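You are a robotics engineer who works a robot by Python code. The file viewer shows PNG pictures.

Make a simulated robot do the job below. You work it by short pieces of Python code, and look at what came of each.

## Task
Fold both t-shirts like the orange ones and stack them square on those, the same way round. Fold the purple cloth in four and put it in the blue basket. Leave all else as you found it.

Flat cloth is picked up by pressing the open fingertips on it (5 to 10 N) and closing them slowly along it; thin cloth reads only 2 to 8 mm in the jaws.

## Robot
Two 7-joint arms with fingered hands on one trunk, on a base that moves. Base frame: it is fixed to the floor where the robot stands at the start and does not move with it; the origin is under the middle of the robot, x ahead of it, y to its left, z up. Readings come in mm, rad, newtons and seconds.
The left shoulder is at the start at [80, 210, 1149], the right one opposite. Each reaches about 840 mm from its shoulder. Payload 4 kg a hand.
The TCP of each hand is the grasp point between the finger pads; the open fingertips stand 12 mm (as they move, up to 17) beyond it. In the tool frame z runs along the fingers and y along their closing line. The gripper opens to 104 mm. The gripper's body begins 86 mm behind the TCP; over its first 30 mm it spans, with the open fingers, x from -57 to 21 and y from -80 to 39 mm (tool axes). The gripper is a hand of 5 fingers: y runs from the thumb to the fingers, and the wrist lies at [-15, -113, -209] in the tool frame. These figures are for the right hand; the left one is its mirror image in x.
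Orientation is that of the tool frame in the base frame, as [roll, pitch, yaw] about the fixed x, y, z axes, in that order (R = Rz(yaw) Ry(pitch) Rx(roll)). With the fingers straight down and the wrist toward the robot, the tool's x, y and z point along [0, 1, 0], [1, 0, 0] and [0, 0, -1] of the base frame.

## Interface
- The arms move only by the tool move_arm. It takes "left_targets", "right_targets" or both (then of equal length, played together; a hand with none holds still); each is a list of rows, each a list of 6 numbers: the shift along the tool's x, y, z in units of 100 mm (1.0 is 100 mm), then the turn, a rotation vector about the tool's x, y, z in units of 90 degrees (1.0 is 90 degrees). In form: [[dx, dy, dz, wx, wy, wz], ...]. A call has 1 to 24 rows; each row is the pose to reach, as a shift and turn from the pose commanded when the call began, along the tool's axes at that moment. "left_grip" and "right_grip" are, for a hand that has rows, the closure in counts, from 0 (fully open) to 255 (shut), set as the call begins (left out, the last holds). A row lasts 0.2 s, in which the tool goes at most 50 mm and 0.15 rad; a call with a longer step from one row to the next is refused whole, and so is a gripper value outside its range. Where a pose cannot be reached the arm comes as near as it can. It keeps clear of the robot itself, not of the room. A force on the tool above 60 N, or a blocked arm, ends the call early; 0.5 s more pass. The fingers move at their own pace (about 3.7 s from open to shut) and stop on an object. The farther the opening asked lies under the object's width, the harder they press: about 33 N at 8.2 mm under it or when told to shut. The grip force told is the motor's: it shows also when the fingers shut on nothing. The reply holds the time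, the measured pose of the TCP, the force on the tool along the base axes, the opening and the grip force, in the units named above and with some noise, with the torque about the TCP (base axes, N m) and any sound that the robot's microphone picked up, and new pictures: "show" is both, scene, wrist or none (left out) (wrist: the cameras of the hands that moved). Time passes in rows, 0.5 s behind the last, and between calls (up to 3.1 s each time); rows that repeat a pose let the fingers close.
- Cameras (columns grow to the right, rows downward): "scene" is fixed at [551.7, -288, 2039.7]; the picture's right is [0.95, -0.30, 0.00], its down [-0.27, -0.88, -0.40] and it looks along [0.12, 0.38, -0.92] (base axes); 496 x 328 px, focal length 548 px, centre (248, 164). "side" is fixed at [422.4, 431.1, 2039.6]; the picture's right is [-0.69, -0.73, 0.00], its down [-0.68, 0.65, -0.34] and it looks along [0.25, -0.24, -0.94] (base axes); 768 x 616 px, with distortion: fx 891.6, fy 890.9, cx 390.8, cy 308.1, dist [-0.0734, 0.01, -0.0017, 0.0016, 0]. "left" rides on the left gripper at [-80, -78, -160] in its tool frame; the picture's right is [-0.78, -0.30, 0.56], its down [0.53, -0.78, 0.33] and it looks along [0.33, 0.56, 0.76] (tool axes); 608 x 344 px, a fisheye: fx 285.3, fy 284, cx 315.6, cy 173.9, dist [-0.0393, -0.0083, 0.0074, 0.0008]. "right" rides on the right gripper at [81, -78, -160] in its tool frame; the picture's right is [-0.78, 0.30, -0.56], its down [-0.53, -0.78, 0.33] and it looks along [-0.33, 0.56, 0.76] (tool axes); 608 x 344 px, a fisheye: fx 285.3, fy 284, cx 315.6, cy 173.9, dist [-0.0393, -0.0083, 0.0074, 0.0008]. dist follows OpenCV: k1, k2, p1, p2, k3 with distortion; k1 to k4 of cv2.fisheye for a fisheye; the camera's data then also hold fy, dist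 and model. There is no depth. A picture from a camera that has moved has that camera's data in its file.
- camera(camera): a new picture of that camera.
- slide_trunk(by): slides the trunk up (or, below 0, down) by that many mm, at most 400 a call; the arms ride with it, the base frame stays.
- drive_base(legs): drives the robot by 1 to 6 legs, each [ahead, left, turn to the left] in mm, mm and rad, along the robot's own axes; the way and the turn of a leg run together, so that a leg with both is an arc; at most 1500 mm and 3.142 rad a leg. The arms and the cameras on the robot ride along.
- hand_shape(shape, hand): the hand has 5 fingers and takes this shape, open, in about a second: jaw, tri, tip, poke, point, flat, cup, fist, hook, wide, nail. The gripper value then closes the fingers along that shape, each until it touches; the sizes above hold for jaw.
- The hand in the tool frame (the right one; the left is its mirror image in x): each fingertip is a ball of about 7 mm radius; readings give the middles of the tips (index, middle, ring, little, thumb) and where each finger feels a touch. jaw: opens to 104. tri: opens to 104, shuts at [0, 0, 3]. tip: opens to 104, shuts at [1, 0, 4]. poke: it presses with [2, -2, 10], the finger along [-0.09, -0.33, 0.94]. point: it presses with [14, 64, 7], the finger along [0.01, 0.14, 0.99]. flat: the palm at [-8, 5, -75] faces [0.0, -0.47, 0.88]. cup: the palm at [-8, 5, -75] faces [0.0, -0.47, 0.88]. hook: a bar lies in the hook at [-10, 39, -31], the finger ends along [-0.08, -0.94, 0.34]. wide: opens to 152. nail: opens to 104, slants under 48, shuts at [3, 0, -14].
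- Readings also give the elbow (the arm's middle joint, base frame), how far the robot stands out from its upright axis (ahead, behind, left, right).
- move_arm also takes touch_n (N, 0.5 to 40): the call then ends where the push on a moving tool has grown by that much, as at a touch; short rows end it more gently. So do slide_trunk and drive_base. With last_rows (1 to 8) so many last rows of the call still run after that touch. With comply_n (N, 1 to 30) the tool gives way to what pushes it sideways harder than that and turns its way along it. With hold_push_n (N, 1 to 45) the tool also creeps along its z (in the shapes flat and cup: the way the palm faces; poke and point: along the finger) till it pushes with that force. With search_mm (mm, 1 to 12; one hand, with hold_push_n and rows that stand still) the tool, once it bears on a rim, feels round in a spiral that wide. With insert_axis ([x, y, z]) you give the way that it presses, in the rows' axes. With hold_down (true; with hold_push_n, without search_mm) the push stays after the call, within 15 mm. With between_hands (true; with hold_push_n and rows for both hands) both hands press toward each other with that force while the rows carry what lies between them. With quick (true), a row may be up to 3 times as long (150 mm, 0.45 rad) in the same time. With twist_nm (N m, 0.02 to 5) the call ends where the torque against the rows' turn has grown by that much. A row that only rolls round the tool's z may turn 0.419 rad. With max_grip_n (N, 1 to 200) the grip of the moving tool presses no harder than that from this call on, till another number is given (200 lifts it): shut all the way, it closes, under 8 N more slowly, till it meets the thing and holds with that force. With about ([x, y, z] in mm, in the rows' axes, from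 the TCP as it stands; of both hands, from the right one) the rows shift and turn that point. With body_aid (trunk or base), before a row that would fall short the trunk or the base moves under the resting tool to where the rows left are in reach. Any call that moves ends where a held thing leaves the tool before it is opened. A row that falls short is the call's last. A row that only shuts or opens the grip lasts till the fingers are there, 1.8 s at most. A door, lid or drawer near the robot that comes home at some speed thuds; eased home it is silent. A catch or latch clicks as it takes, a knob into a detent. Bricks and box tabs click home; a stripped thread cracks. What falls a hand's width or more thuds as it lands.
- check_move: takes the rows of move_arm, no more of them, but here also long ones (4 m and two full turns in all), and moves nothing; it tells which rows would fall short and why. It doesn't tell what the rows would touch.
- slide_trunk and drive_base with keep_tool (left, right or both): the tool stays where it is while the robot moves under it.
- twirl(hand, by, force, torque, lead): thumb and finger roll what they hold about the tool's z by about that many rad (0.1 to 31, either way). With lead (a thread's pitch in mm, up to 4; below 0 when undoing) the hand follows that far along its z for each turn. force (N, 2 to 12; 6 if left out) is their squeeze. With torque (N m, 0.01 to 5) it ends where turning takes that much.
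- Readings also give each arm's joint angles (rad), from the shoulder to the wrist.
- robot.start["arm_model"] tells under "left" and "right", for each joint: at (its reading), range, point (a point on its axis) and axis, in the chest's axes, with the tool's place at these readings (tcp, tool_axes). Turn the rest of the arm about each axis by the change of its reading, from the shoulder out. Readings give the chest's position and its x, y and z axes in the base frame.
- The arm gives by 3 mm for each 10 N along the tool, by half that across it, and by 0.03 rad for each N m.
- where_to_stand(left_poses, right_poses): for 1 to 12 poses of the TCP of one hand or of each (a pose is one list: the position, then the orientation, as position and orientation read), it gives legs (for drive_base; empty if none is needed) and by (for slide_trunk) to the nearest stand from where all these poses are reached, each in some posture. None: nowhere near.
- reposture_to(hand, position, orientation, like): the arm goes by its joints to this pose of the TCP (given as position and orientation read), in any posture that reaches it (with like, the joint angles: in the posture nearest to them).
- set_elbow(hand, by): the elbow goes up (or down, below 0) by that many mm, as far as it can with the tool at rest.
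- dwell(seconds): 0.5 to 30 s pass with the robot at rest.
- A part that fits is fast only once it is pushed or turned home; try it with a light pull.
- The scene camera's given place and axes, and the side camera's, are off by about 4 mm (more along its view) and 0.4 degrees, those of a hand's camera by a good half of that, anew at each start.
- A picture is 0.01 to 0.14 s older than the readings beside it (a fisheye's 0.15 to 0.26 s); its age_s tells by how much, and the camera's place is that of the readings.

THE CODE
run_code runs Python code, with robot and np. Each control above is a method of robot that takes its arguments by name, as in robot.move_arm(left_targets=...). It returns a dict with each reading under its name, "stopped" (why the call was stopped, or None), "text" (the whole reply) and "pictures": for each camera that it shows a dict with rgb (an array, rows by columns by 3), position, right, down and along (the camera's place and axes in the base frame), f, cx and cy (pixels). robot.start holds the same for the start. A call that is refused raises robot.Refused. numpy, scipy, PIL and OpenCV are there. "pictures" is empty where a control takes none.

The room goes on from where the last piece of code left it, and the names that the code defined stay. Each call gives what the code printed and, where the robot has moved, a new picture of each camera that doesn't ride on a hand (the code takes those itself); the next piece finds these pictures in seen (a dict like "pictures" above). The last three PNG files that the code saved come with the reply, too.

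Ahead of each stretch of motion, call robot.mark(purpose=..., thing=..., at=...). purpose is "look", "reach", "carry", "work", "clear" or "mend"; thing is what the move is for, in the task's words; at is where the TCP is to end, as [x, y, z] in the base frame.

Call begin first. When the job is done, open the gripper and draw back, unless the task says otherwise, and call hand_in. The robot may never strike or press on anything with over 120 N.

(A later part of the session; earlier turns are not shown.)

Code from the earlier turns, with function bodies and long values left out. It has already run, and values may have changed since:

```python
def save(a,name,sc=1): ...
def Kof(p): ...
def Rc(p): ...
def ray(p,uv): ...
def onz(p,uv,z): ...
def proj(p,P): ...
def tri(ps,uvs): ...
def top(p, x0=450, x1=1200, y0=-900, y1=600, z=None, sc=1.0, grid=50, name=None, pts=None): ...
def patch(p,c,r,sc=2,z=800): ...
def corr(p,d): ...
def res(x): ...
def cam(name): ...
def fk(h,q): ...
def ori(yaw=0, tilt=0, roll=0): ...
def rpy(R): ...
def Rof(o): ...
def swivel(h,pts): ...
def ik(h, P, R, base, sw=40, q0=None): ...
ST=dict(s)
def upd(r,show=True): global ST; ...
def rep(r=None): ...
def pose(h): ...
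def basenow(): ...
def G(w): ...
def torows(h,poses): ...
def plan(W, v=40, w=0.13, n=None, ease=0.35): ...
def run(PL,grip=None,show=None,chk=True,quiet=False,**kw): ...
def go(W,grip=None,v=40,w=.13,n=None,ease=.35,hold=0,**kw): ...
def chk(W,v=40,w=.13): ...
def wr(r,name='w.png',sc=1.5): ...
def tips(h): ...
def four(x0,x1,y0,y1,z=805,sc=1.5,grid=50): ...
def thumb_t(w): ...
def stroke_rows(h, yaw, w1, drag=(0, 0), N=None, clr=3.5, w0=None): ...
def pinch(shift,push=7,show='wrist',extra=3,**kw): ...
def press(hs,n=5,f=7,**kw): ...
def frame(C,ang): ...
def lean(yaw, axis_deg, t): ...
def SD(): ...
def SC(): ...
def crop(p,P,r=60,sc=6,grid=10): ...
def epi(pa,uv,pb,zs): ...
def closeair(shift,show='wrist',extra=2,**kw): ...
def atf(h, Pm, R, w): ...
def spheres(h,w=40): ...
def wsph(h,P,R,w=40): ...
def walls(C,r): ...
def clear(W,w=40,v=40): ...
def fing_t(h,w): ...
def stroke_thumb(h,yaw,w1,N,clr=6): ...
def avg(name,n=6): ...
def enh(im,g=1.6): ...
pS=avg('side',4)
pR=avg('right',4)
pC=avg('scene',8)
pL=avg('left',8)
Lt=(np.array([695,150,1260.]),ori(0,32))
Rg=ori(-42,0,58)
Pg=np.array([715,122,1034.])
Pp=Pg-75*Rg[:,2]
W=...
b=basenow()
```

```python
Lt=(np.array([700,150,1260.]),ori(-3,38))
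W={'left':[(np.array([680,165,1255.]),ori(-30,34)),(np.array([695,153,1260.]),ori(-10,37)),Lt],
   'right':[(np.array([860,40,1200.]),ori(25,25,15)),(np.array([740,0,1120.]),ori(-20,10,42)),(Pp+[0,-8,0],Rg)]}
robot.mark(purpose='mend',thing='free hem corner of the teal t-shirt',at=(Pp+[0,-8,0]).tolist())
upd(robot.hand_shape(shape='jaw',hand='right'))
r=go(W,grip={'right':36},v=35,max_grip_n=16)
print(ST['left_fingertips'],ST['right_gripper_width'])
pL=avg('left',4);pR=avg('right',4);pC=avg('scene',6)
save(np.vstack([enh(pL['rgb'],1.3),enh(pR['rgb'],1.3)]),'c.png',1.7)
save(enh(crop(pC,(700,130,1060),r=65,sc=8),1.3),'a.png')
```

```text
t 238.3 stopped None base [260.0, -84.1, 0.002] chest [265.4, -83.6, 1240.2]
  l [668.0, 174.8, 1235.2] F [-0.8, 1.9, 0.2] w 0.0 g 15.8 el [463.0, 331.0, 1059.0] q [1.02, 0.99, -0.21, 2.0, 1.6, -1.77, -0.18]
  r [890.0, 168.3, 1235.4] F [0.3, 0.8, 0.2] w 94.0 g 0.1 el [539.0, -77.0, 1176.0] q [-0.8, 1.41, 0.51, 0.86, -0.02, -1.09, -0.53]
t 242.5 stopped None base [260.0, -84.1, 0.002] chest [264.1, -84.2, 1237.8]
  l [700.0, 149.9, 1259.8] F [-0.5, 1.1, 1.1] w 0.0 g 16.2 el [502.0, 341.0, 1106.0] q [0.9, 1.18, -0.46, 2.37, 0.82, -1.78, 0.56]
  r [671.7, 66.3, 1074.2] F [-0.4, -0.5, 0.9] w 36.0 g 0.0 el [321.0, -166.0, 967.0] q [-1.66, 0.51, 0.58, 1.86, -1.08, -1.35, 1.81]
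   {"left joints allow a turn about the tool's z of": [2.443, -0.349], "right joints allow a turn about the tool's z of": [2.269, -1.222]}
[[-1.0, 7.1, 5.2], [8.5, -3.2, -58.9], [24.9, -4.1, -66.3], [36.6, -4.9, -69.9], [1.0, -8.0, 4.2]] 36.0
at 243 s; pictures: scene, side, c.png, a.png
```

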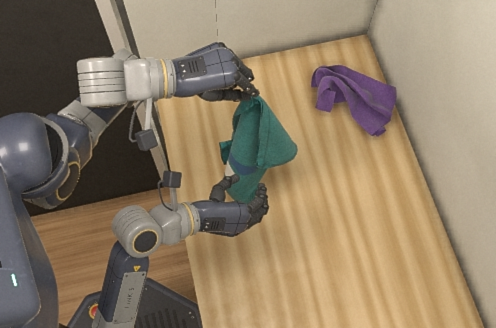

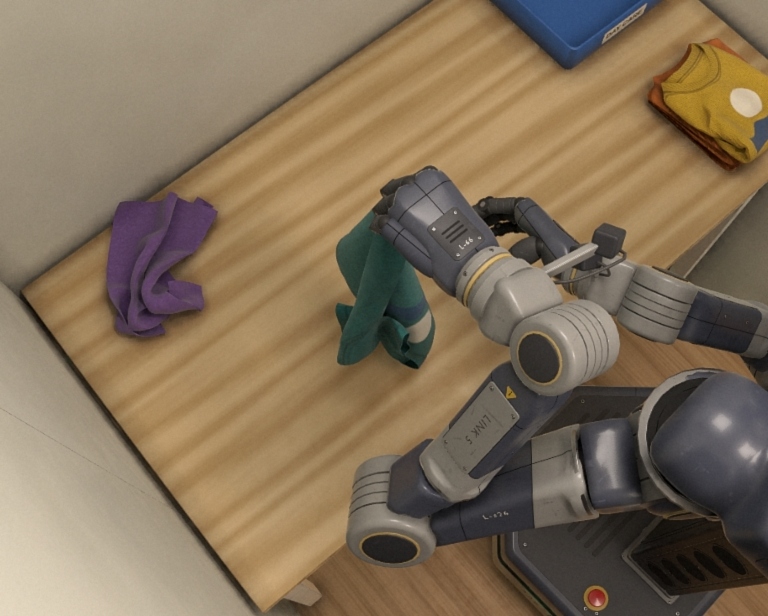

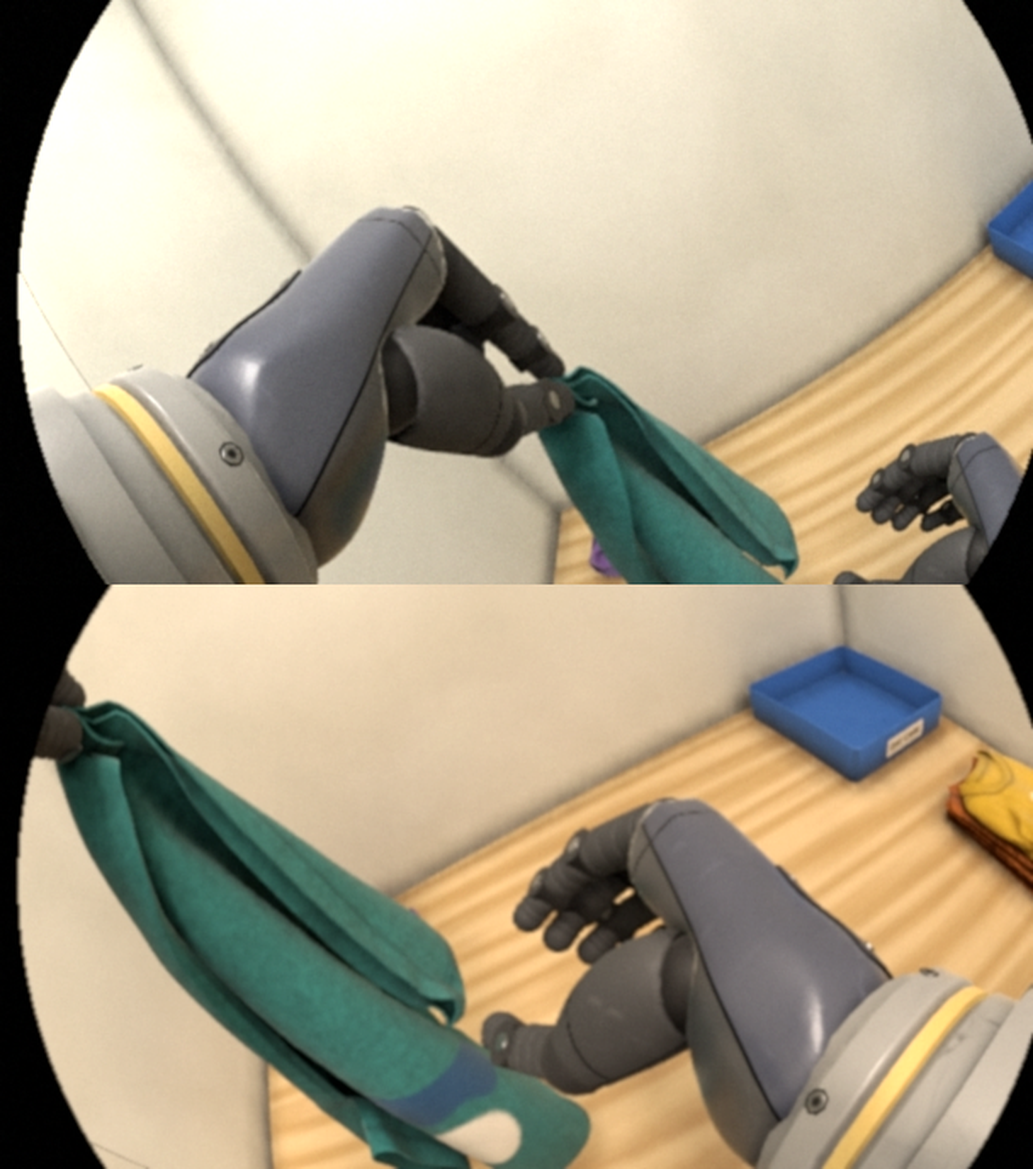

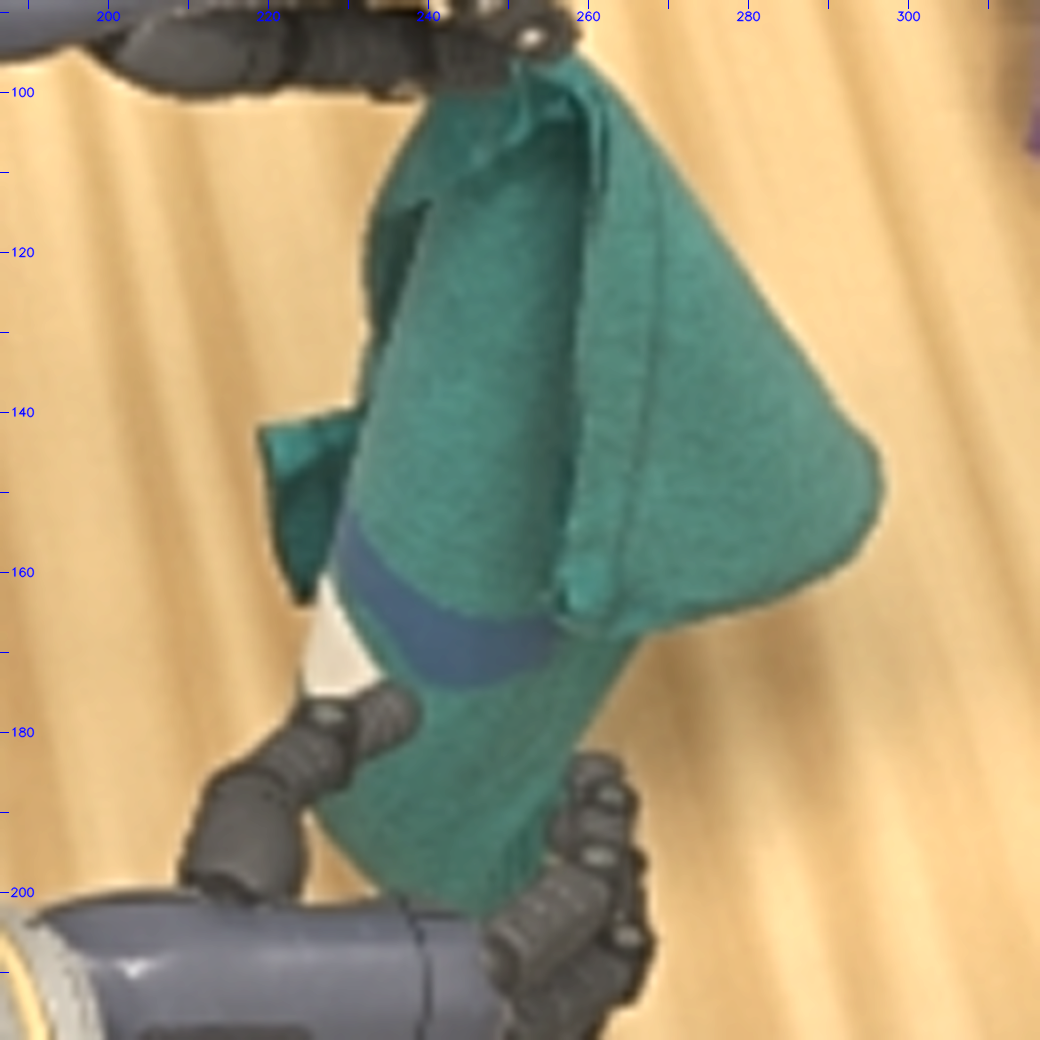

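```python
save(enh(crop(pL,(710,125,1050),r=50,sc=9),1.6),'a.png')
save(enh(crop(pR,(710,125,1050),r=60,sc=8),1.6),'b.png')
print(pL['position'],pR['position'],tips('right').round(0))
```

```text
[ 534.7   77.4 1337.5] [ 550.8   49.7 1226.8] [[ 695.   54. 1077.]
 [ 689.   48. 1063.]
 [ 681.   38. 1051.]
 [ 671.   23. 1045.]
 [ 655.   86. 1072.]]
at 243 s; pictures: a.png, b.png
```

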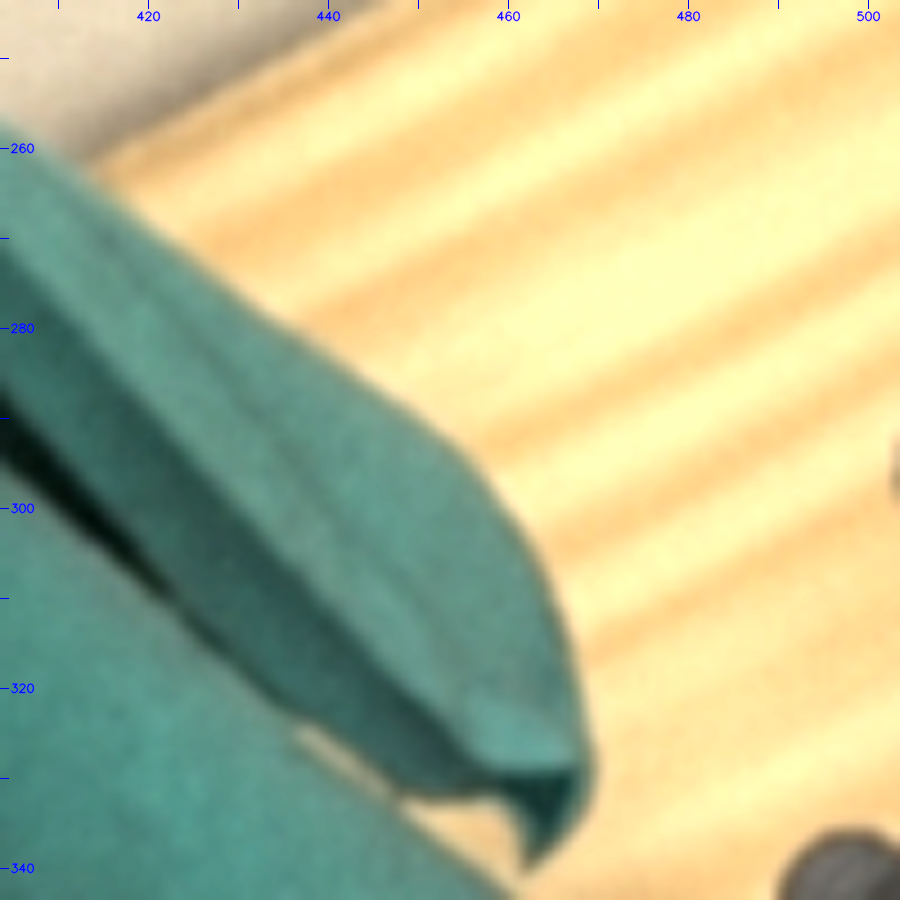

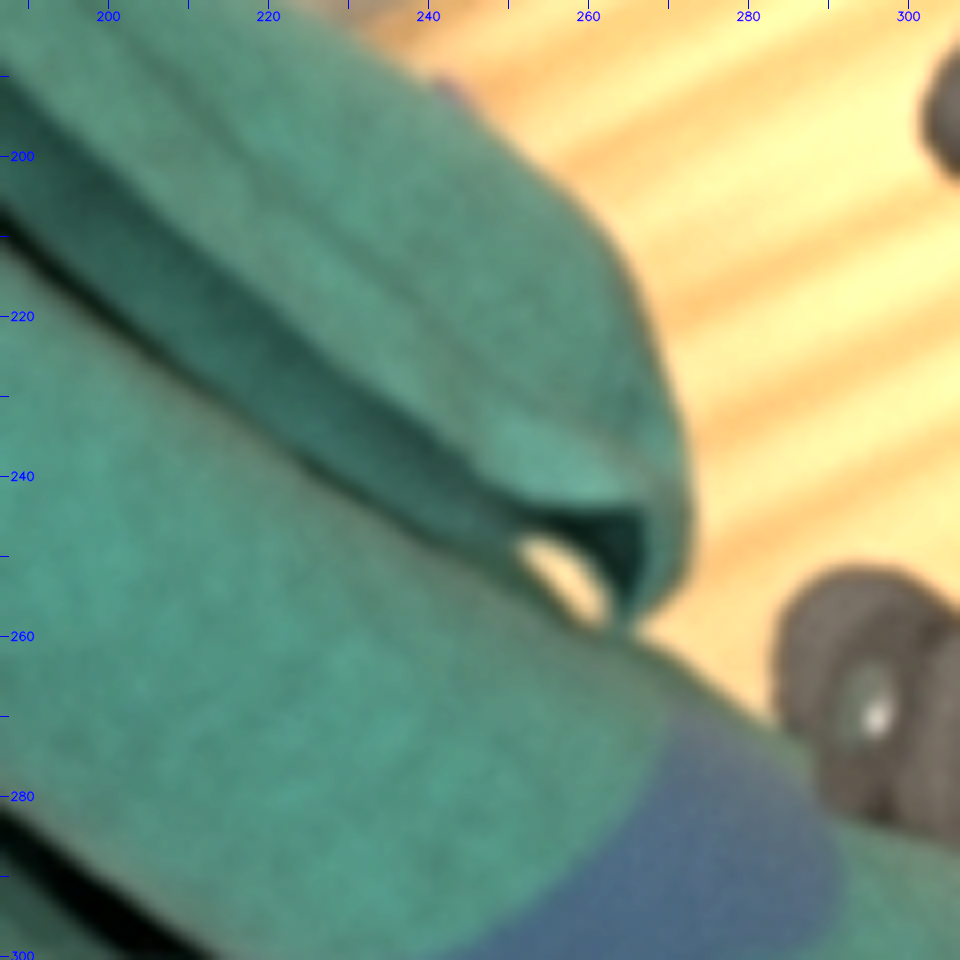

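```python
for nm,a,b,c in [('tip',(462,340),(264,259),(256,165)),('kink',(467,329),(266,244),(261,163)),('hem0',(457,329),(248,241),(257,158)),('inner',(448,332),(240,248),None)]:
    if c: X,e=tri([pL,pR,pC],[a,b,c]);print(nm,X.round(0),np.round(e,1))
    X,e=tri([pL,pR],[a,b]);print('  ',nm,X.round(0),np.round(e,1))
# hem edges as lines: intersect planes from scene and right cams
def edge(p1,a,b,p2,uvs):
    d=ray(p1,[a,b]);n=np.cross(d[0],d[1]);o=np.array(p1['position'])
    out=[]
    for uv in uvs:
        e=ray(p2,uv)[0];o2=np.array(p2['position']);t=(o-o2)@n/(e@n);out.append(o2+t*e)
    return np.array(out)
print('outer hem',edge(pC,(259.5,120),(257.5,158),pR,[(190,192),(220,220),(245,239)]).round(0))
print('seam line',edge(pC,(268.5,120),(264.5,160),pR,[(200,187),(225,208),(248,228)]).round(0))
print('inner hem (same plane)',edge(pC,(259.5,120),(257.5,158),pR,[(190,208),(220,236),(240,248)]).round(0))
print('thumb',proj(pR,tips('right')).round(0),proj(pC,tips('right')).round(0))
print('print edge',tri([pC,pR],[(248,167),(270,268)]),tri([pC,pR],[(248,174),(290,290)]))
```

```text
tip [ 707.  125. 1021.] [0.8 1.4 2. ]
   tip [ 706.  125. 1023.] [0.5 0.5]
kink [ 714.  116. 1031.] [2.6 1.  3.4]
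   kink [ 710.  114. 1036.] [0.7 0.7]
hem0 [ 707.  122. 1054.] [0.9 0.3 0.7]
   hem0 [ 705.  121. 1056.] [0.3 0.3]
   inner [ 712.  135. 1046.] [1.3 1.3]
outer hem [[ 710.  127. 1125.]
 [ 710.  127. 1088.]
 [ 709.  124. 1056.]]
seam line [[ 725.  125. 1114.]
 [ 724.  122. 1084.]
 [ 723.  120. 1051.]]
inner hem (same plane) [[ 714.  139. 1110.]
 [ 715.  141. 1068.]
 [ 714.  137. 1044.]]
thumb [[312. 192.]
 [330. 204.]
 [350. 212.]
 [375. 215.]
 [296. 259.]] [[262. 187.]
 [260. 193.]
 [257. 201.]
 [254. 211.]
 [237. 179.]]
print edge (array([ 688.109,  119.873, 1029.937]), [0.33844491699808565, 0.33844491699811047]) (array([691.126, 128.054, 972.135]), [0.48541605226324835, 0.48541605226320866])
at 243 s; pictures: none, as the robot has not moved
```

```python
def att(h,Pt,R,w): return (np.array(Pt,float)-R@np.array([0,-(w/2+8),2]),R)
R1=ori(-44,0,56);R2=ori(-52,0,55)
W={'right':[att('right',(692,112,1060),R1,42),att('right',(699,138,1054),R1,44),att('right',(707,151,1051),ori(-48,0,55),44),att('right',(725,153,1047),R2,44)]}
clear(W,44)
robot.mark(purpose='mend',thing='free hem corner of the teal t-shirt',at=W['right'][-1][0].tolist())
r=go(W,grip={'right':44},v=14,max_grip_n=16)
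pL=avg('left',4);pR=avg('right',4);pC=avg('scene',6)
print(tips('right').round(0),ST['left_fingertips'])
save(enh(crop(pL,(720,135,1050),r=70,sc=7),1.6),'a.png')
save(enh(crop(pR,(720,135,1050),r=90,sc=6),1.6),'b.png')
save(enh(crop(pC,(720,130,1060),r=55,sc=8),1.3),'c.png')
```

```text
hand-hand [67, 37, 19] walls b/l/r [360. 316. 615.]
t 245.3 stopped None base [260.0, -84.1, 0.002] chest [264.4, -83.8, 1238.4]
  l [699.8, 149.7, 1259.7] F [-0.5, 2.1, 0.0] w 0.0 g 16.0 el [502.0, 341.0, 1106.0] q [0.9, 1.18, -0.46, 2.37, 0.82, -1.78, 0.56]
  r [743.0, 128.2, 1046.6] F [-0.5, -0.7, -1.1] w 42.8 g 0.1 el [361.0, -99.0, 1012.0] q [-1.43, 0.78, 0.48, 1.32, -1.25, -1.32, 2.07]
   {"right joints allow a turn about the tool's z of": [2.094, -1.571]}
[[ 767.  110. 1049.]
 [ 759.  102. 1034.]
 [ 749.   95. 1024.]
 [ 735.   81. 1018.]
 [ 727.  153. 1045.]] [[-1.0, 7.1, 5.2], [8.5, -3.2, -58.9], [24.9, -4.1, -66.3], [36.6, -4.9, -69.9], [1.0, -8.0, 4.2]]
at 247 s; pictures: scene, side, a.png, b.png, c.png
```

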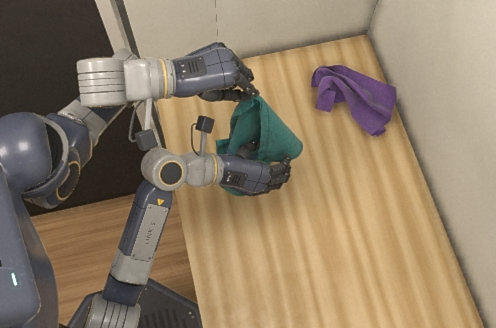

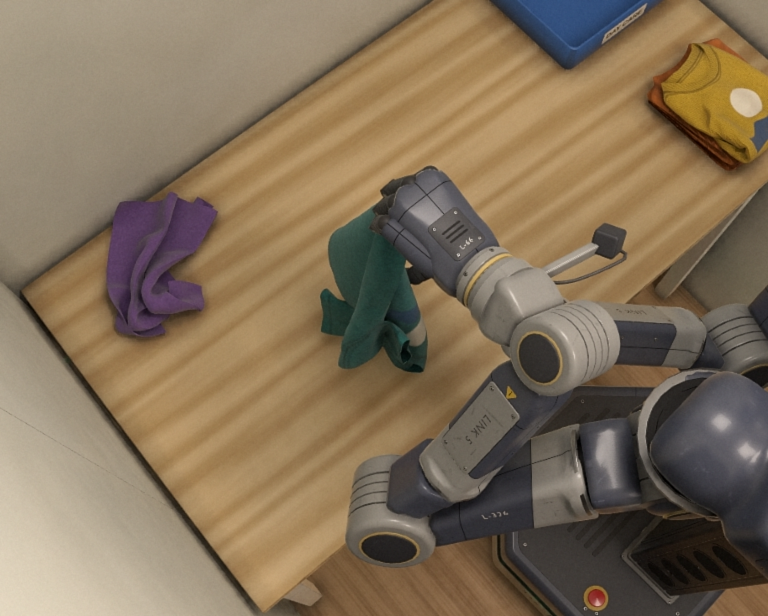

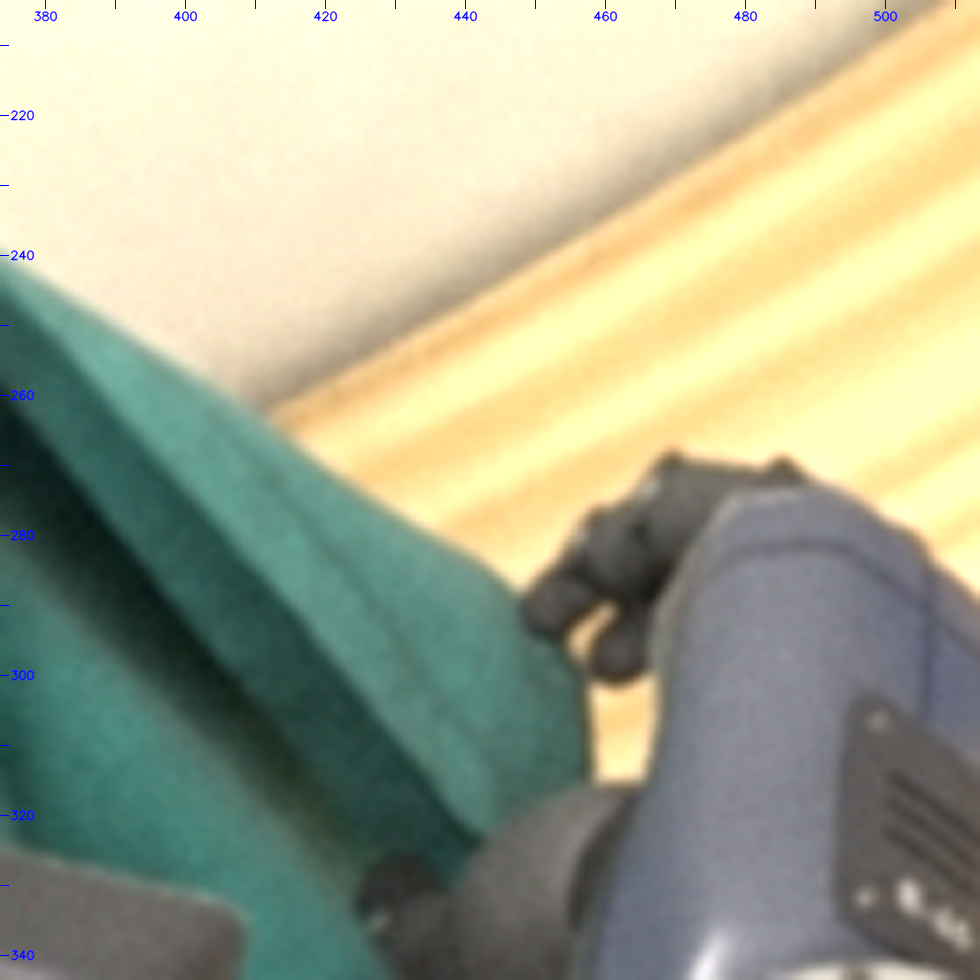

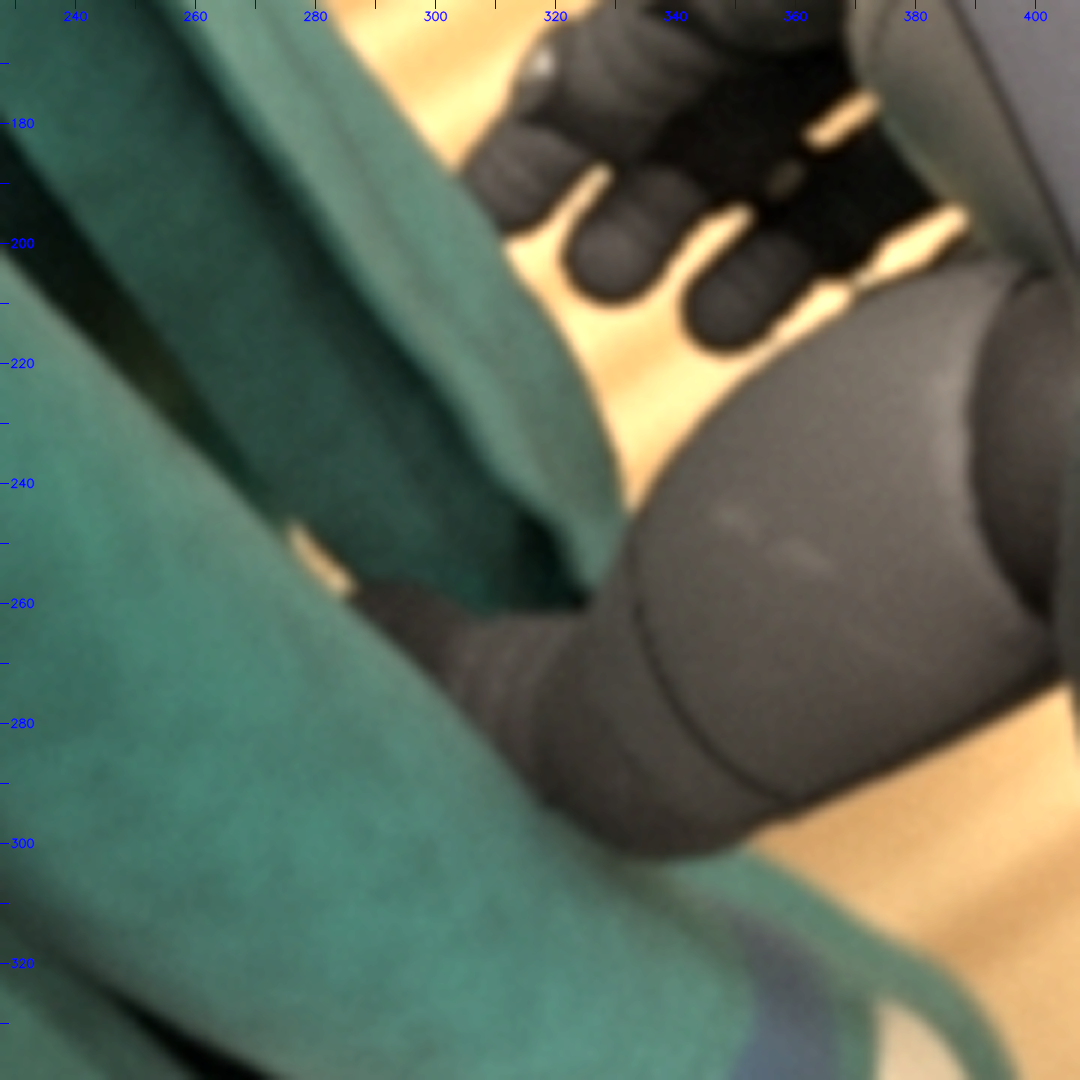

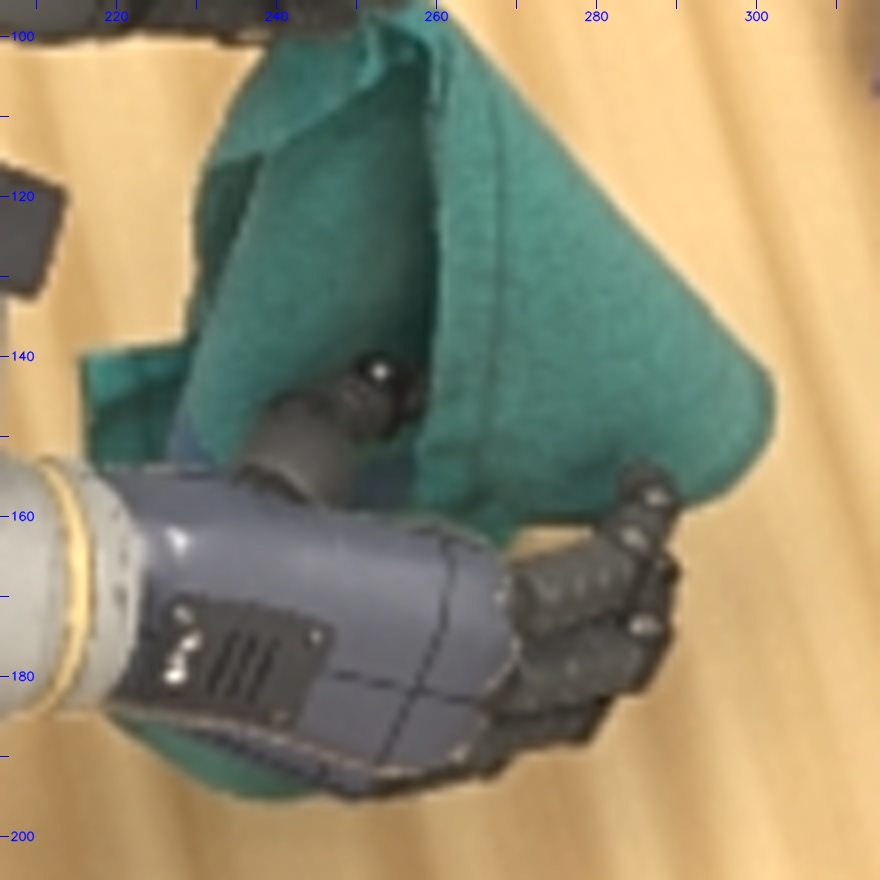

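```python
print(pR['position'],pL['position'])
print('thumb px',proj(pR,tips('right')[4]).round(0),proj(pL,tips('right')[4]).round(0))
print('outer hem',edge(pC,(260.5,125),(258,152),pR,[(256,165),(280,198),(310,241)]).round(0))
print('seam',edge(pC,(268.5,120),(266.5,152),pR,[(272,162),(297,198),(316,228)]).round(0))
print('inner',edge(pL,(375,263),(418,312),pR,[(229,182),(250,212),(272,243)]).round(0))
print('outer LR',edge(pL,(378,246),(438,320),pR,[(256,165),(280,198),(310,241)]).round(0))
im=enh(crop(avg('right',10),(725,145,1045),r=45,sc=12),2.6);save(im,'a.png')
for x in (720,725,730,735):
    print(x,[onz(pR,[(275,247)],z).round(0) for z in (1040,1050,1060)]);break
print([onz(pR,[(280,251)],z).round(0) for z in (1030,1040,1050)])
```

```text
[ 627.2  138.3 1203.6] [ 534.5   77.1 1337.5]
thumb px [[294. 264.]] [[431. 331.]]
outer hem [[ 715.  136. 1136.]
 [ 715.  135. 1114.]
 [ 714.  136. 1074.]]
seam [[ 728.  128. 1122.]
 [ 728.  127. 1093.]
 [ 729.  128. 1060.]]
inner [[ 731.  150. 1126.]
 [ 737.  152. 1097.]
 [ 748.  157. 1049.]]
outer LR [[ 723.  135. 1130.]
 [ 721.  135. 1108.]
 [ 720.  136. 1064.]]
720 [array([[ 750.,  158., 1040.]]), array([[ 743.,  156., 1050.]]), array([[ 735.,  155., 1060.]])]
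[array([[ 752.,  157., 1030.]]), array([[ 745.,  156., 1040.]]), array([[ 738.,  155., 1050.]])]
at 247 s; pictures: a.png
```

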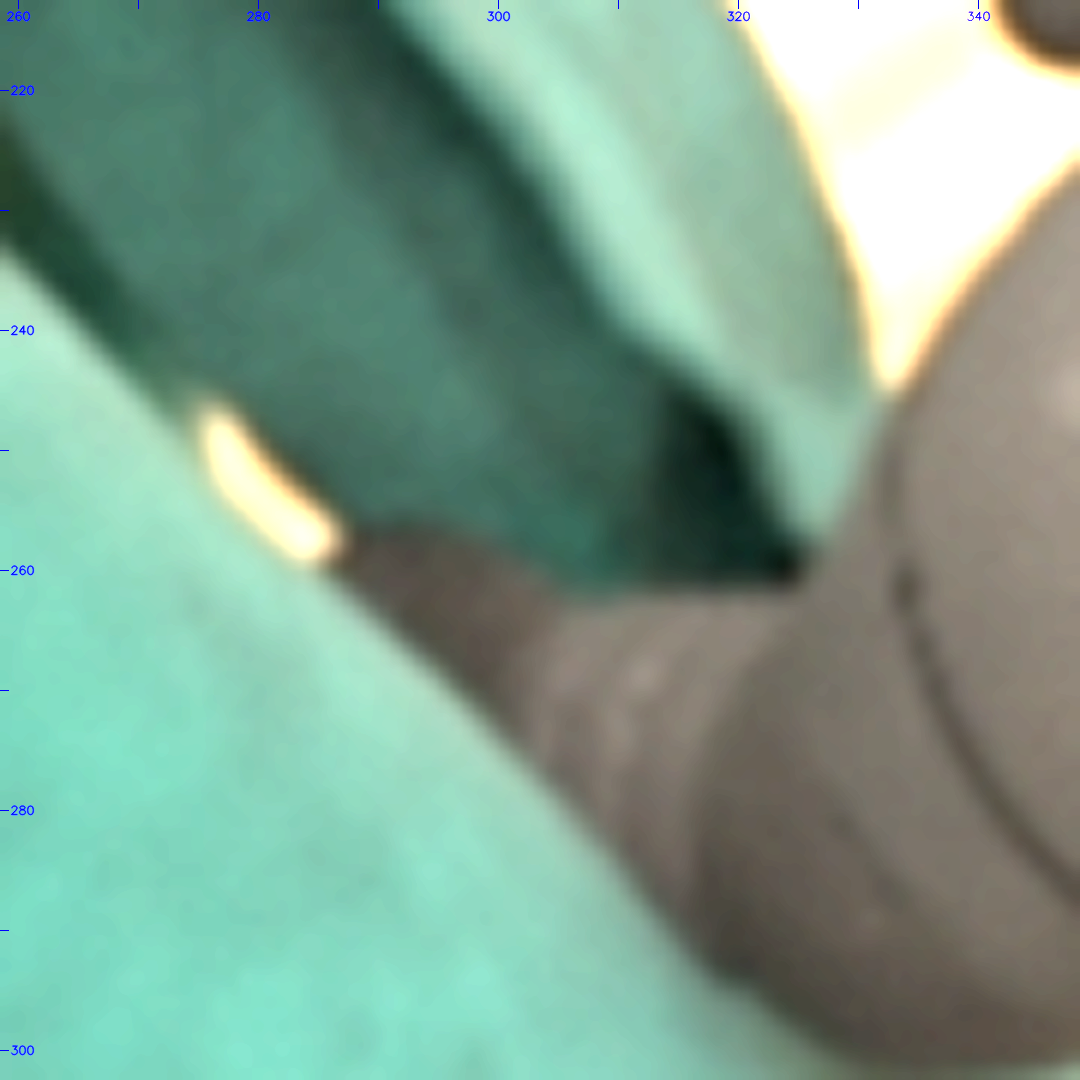

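```python
r=closeair({'right':-0.75},show=None,max_grip_n=18,extra=3)
print(ST['right_fingertips'],ST['left_fingertips'],ST.get('right_touch'))
pL=avg('left',4);pR=avg('right',4);pC=avg('scene',6)
save(enh(pR['rgb'],1.6),'b.png',1.8)
save(enh(crop(pC,(720,130,1060),r=55,sc=8),1.3),'c.png')
```

```text
t 249.5 stopped None base [260.0, -84.1, 0.002] chest [264.4, -83.8, 1238.4]
  l [699.8, 149.6, 1259.8] F [-0.5, 2.1, 0.0] w 0.0 g 16.2 el [502.0, 341.0, 1106.0] q [0.9, 1.18, -0.46, 2.37, 0.82, -1.78, 0.56]
  r [732.7, 140.9, 1046.5] F [0.9, -0.6, -0.5] w 0.0 g 18.3 el [359.0, -95.0, 1015.0] q [-1.44, 0.79, 0.47, 1.28, -1.26, -1.34, 2.1]
   {"right joints allow a turn about the tool's z of": [1.745, -1.571]}
[[7.3, 1.6, 4.0], [-11.3, 4.3, 4.8], [-26.9, -0.1, 1.3], [-42.6, 1.9, -12.4], [-0.1, -11.6, 4.1]] [[-1.0, 7.1, 5.2], [8.5, -3.2, -58.9], [24.9, -4.1, -66.3], [36.6, -4.9, -69.9], [1.0, -8.0, 4.2]] [None, None, None, None, [4.3, -25.6, 9.0]]
at 252 s; pictures: scene, side, b.png, c.png
```

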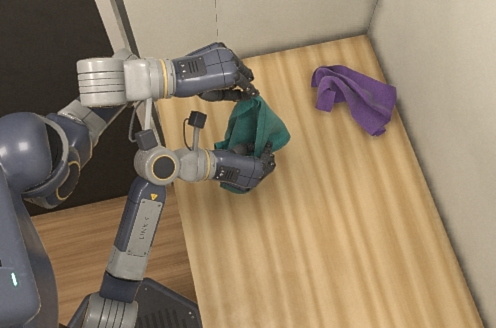

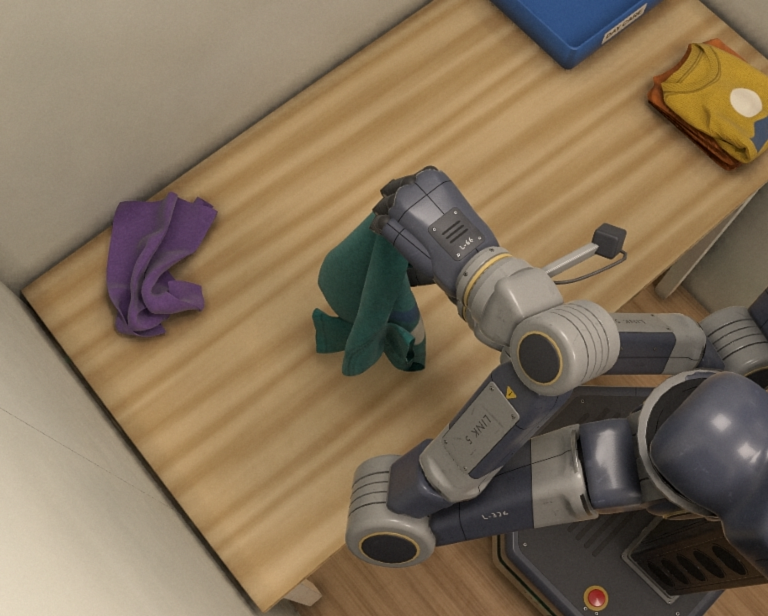

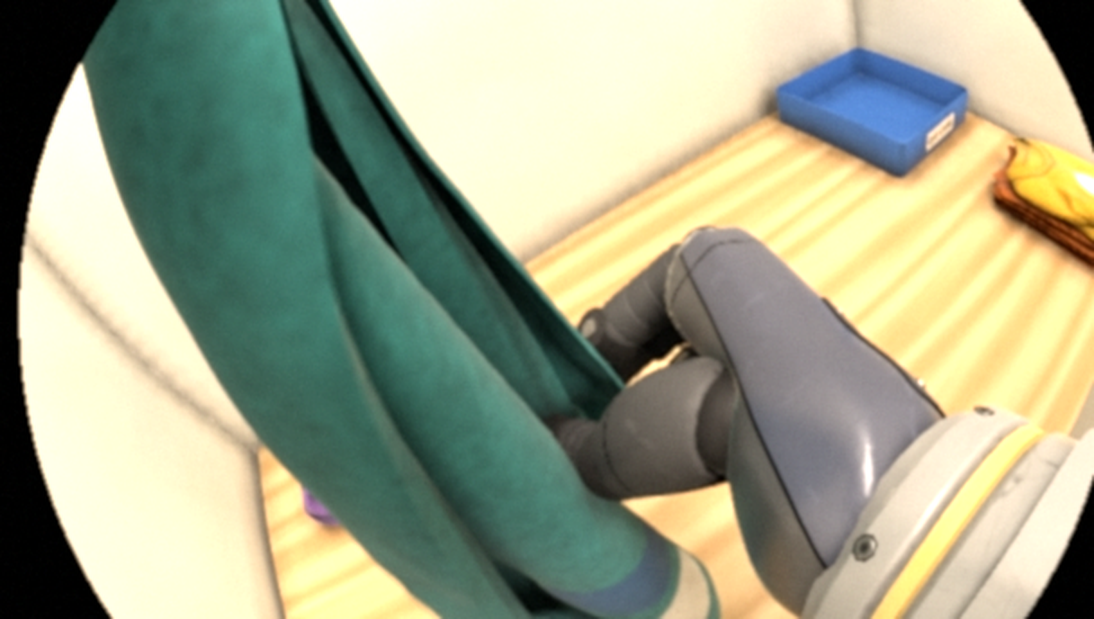

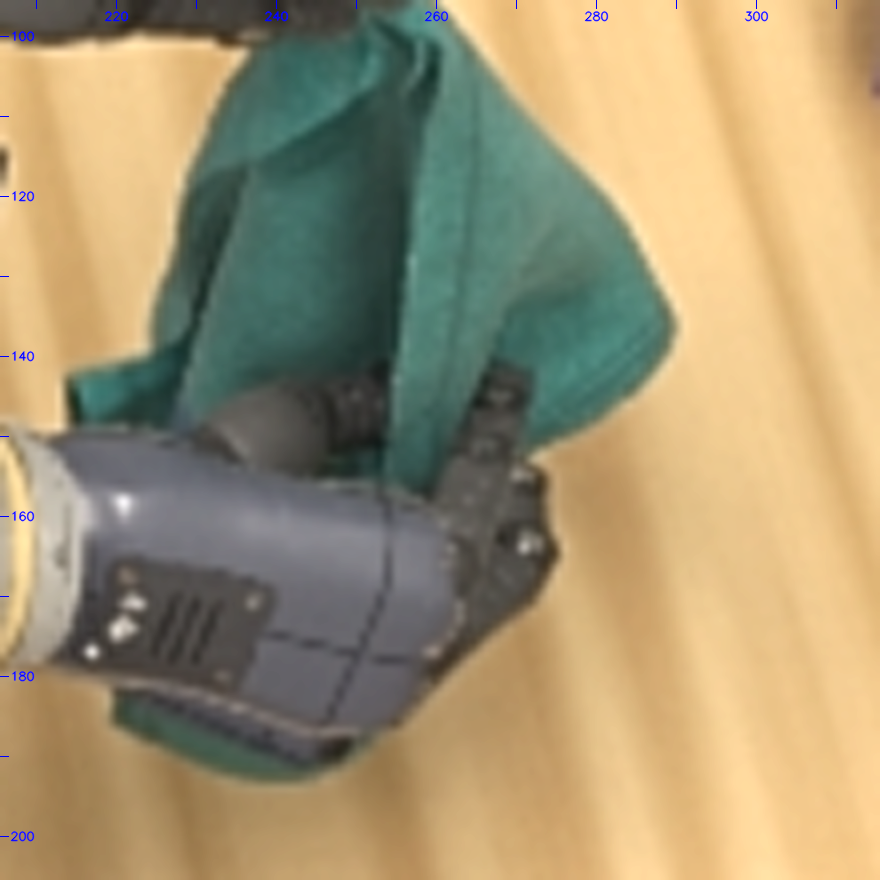

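```python
Ls=[(np.array([695,160,1260.]),ori(-10,37)),(np.array([685,172,1260.]),ori(-24,35)),(np.array([676,185,1258.]),ori(-36,33)),(np.array([672,192,1256.]),ori(-42,32))]
ds=[(0.35,-0.35,-0.87),(0.72,-0.35,-0.6),(0.95,-0.15,-0.25),(1,-0.058,0)]
Rs=[ori(-28,3,48),ori(8,12,32),ori(42,25,12),ori(60,30,0)]
rad=[208,205,205,207]
W={'left':Ls,'right':[(l[0]+r_*np.array(d)/np.linalg.norm(d),R) for l,d,R,r_ in zip(Ls,ds,Rs,rad)]}
print([p.round(0) for p,_ in W['right']])
chk(W,v=30);clear(W,0,v=30)
PL=plan(W,30);print([round(float(np.linalg.norm(a[0]-b[0]))) for a,b in zip(PL['left'],PL['right'])])
```

```text
[array([ 768.,   87., 1079.]), array([ 833.,  100., 1137.]), array([ 872.,  154., 1206.]), array([ 879.,  180., 1256.])]
17 every row is in reach
left fingertips at the last pose, as now bent (base frame): [[678.0, 185.0, 1255.0], [653.0, 221.0, 1304.0], [660.0, 236.0, 1310.0], [666.0, 247.0, 1313.0], [669.0, 196.0, 1248.0]]
right fingertips at the last pose, as now bent (base frame): [[873.0, 187.0, 1254.0], [892.0, 178.0, 1254.0], [903.0, 166.0, 1256.0], [914.0, 154.0, 1268.0], [876.0, 174.0, 1249.0]]
hand-hand [32, 35, 47, 59, 57, 56, 57, 61, 66, 69, 69, 69, 71, 75, 80, 85, 90] walls b/l/r [210. 149. 556.]
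[213, 211, 210, 209, 206, 204, 204, 204, 205, 205, 205, 205, 205, 205, 205, 206, 207]
at 252 s; pictures: scene, side
```

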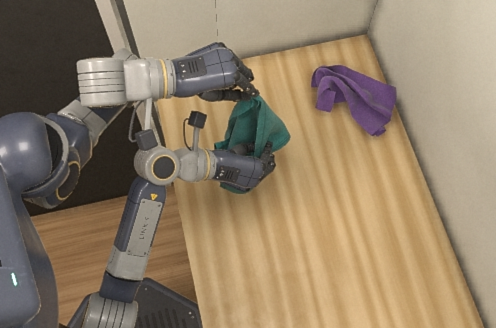

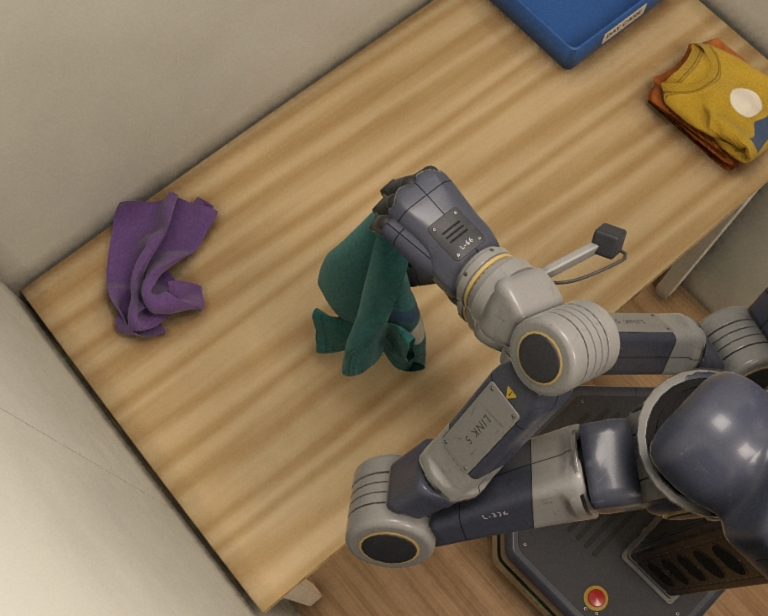

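```python
robot.mark(purpose='work',thing='teal t-shirt',at=W['right'][-1][0].tolist())
r=go(W,v=30)
print(ST['right_fingertips'],ST['left_fingertips'])
pL=avg('left',4);pR=avg('right',4);pC=avg('scene',6);pS=avg('side',3)
save(np.vstack([enh(pL['rgb'],1.3),enh(pR['rgb'],1.3)]),'c.png',1.7)
save(enh(crop(pC,(780,170,1060),r=100,sc=5),1.3),'a.png')
save(enh(crop(pS,(780,170,1060),r=200,sc=2.5),1.3),'b.png')
```

```text
t 256.1 stopped None base [260.0, -84.1, 0.002] chest [265.5, -83.6, 1238.2]
  l [671.6, 192.0, 1255.8] F [-0.2, 0.3, 1.4] w 0.0 g 15.5 el [456.0, 355.0, 1083.0] q [1.09, 1.09, -0.25, 1.92, 1.67, -1.74, -0.18]
  r [878.6, 179.2, 1256.7] F [-0.8, -0.4, 0.2] w 0.0 g 18.5 el [569.0, -102.0, 1197.0] q [-0.68, 1.5, 0.31, 0.71, 0.24, -1.15, -0.54]
   {"left joints allow a turn about the tool's z of": [1.745, -1.745], "right joints allow a turn about the tool's z of": [1.396, -0.524]}
[[8.6, 1.4, 3.5], [-11.3, 4.3, 4.8], [-26.9, -0.1, 1.3], [-42.6, 1.9, -12.4], [-0.8, -7.4, 2.6]] [[-1.0, 7.1, 5.2], [8.5, -3.2, -58.9], [24.9, -4.1, -66.3], [36.6, -4.9, -69.9], [0.2, -8.0, 3.5]]
at 257 s; pictures: scene, side, c.png, a.png, b.png
```

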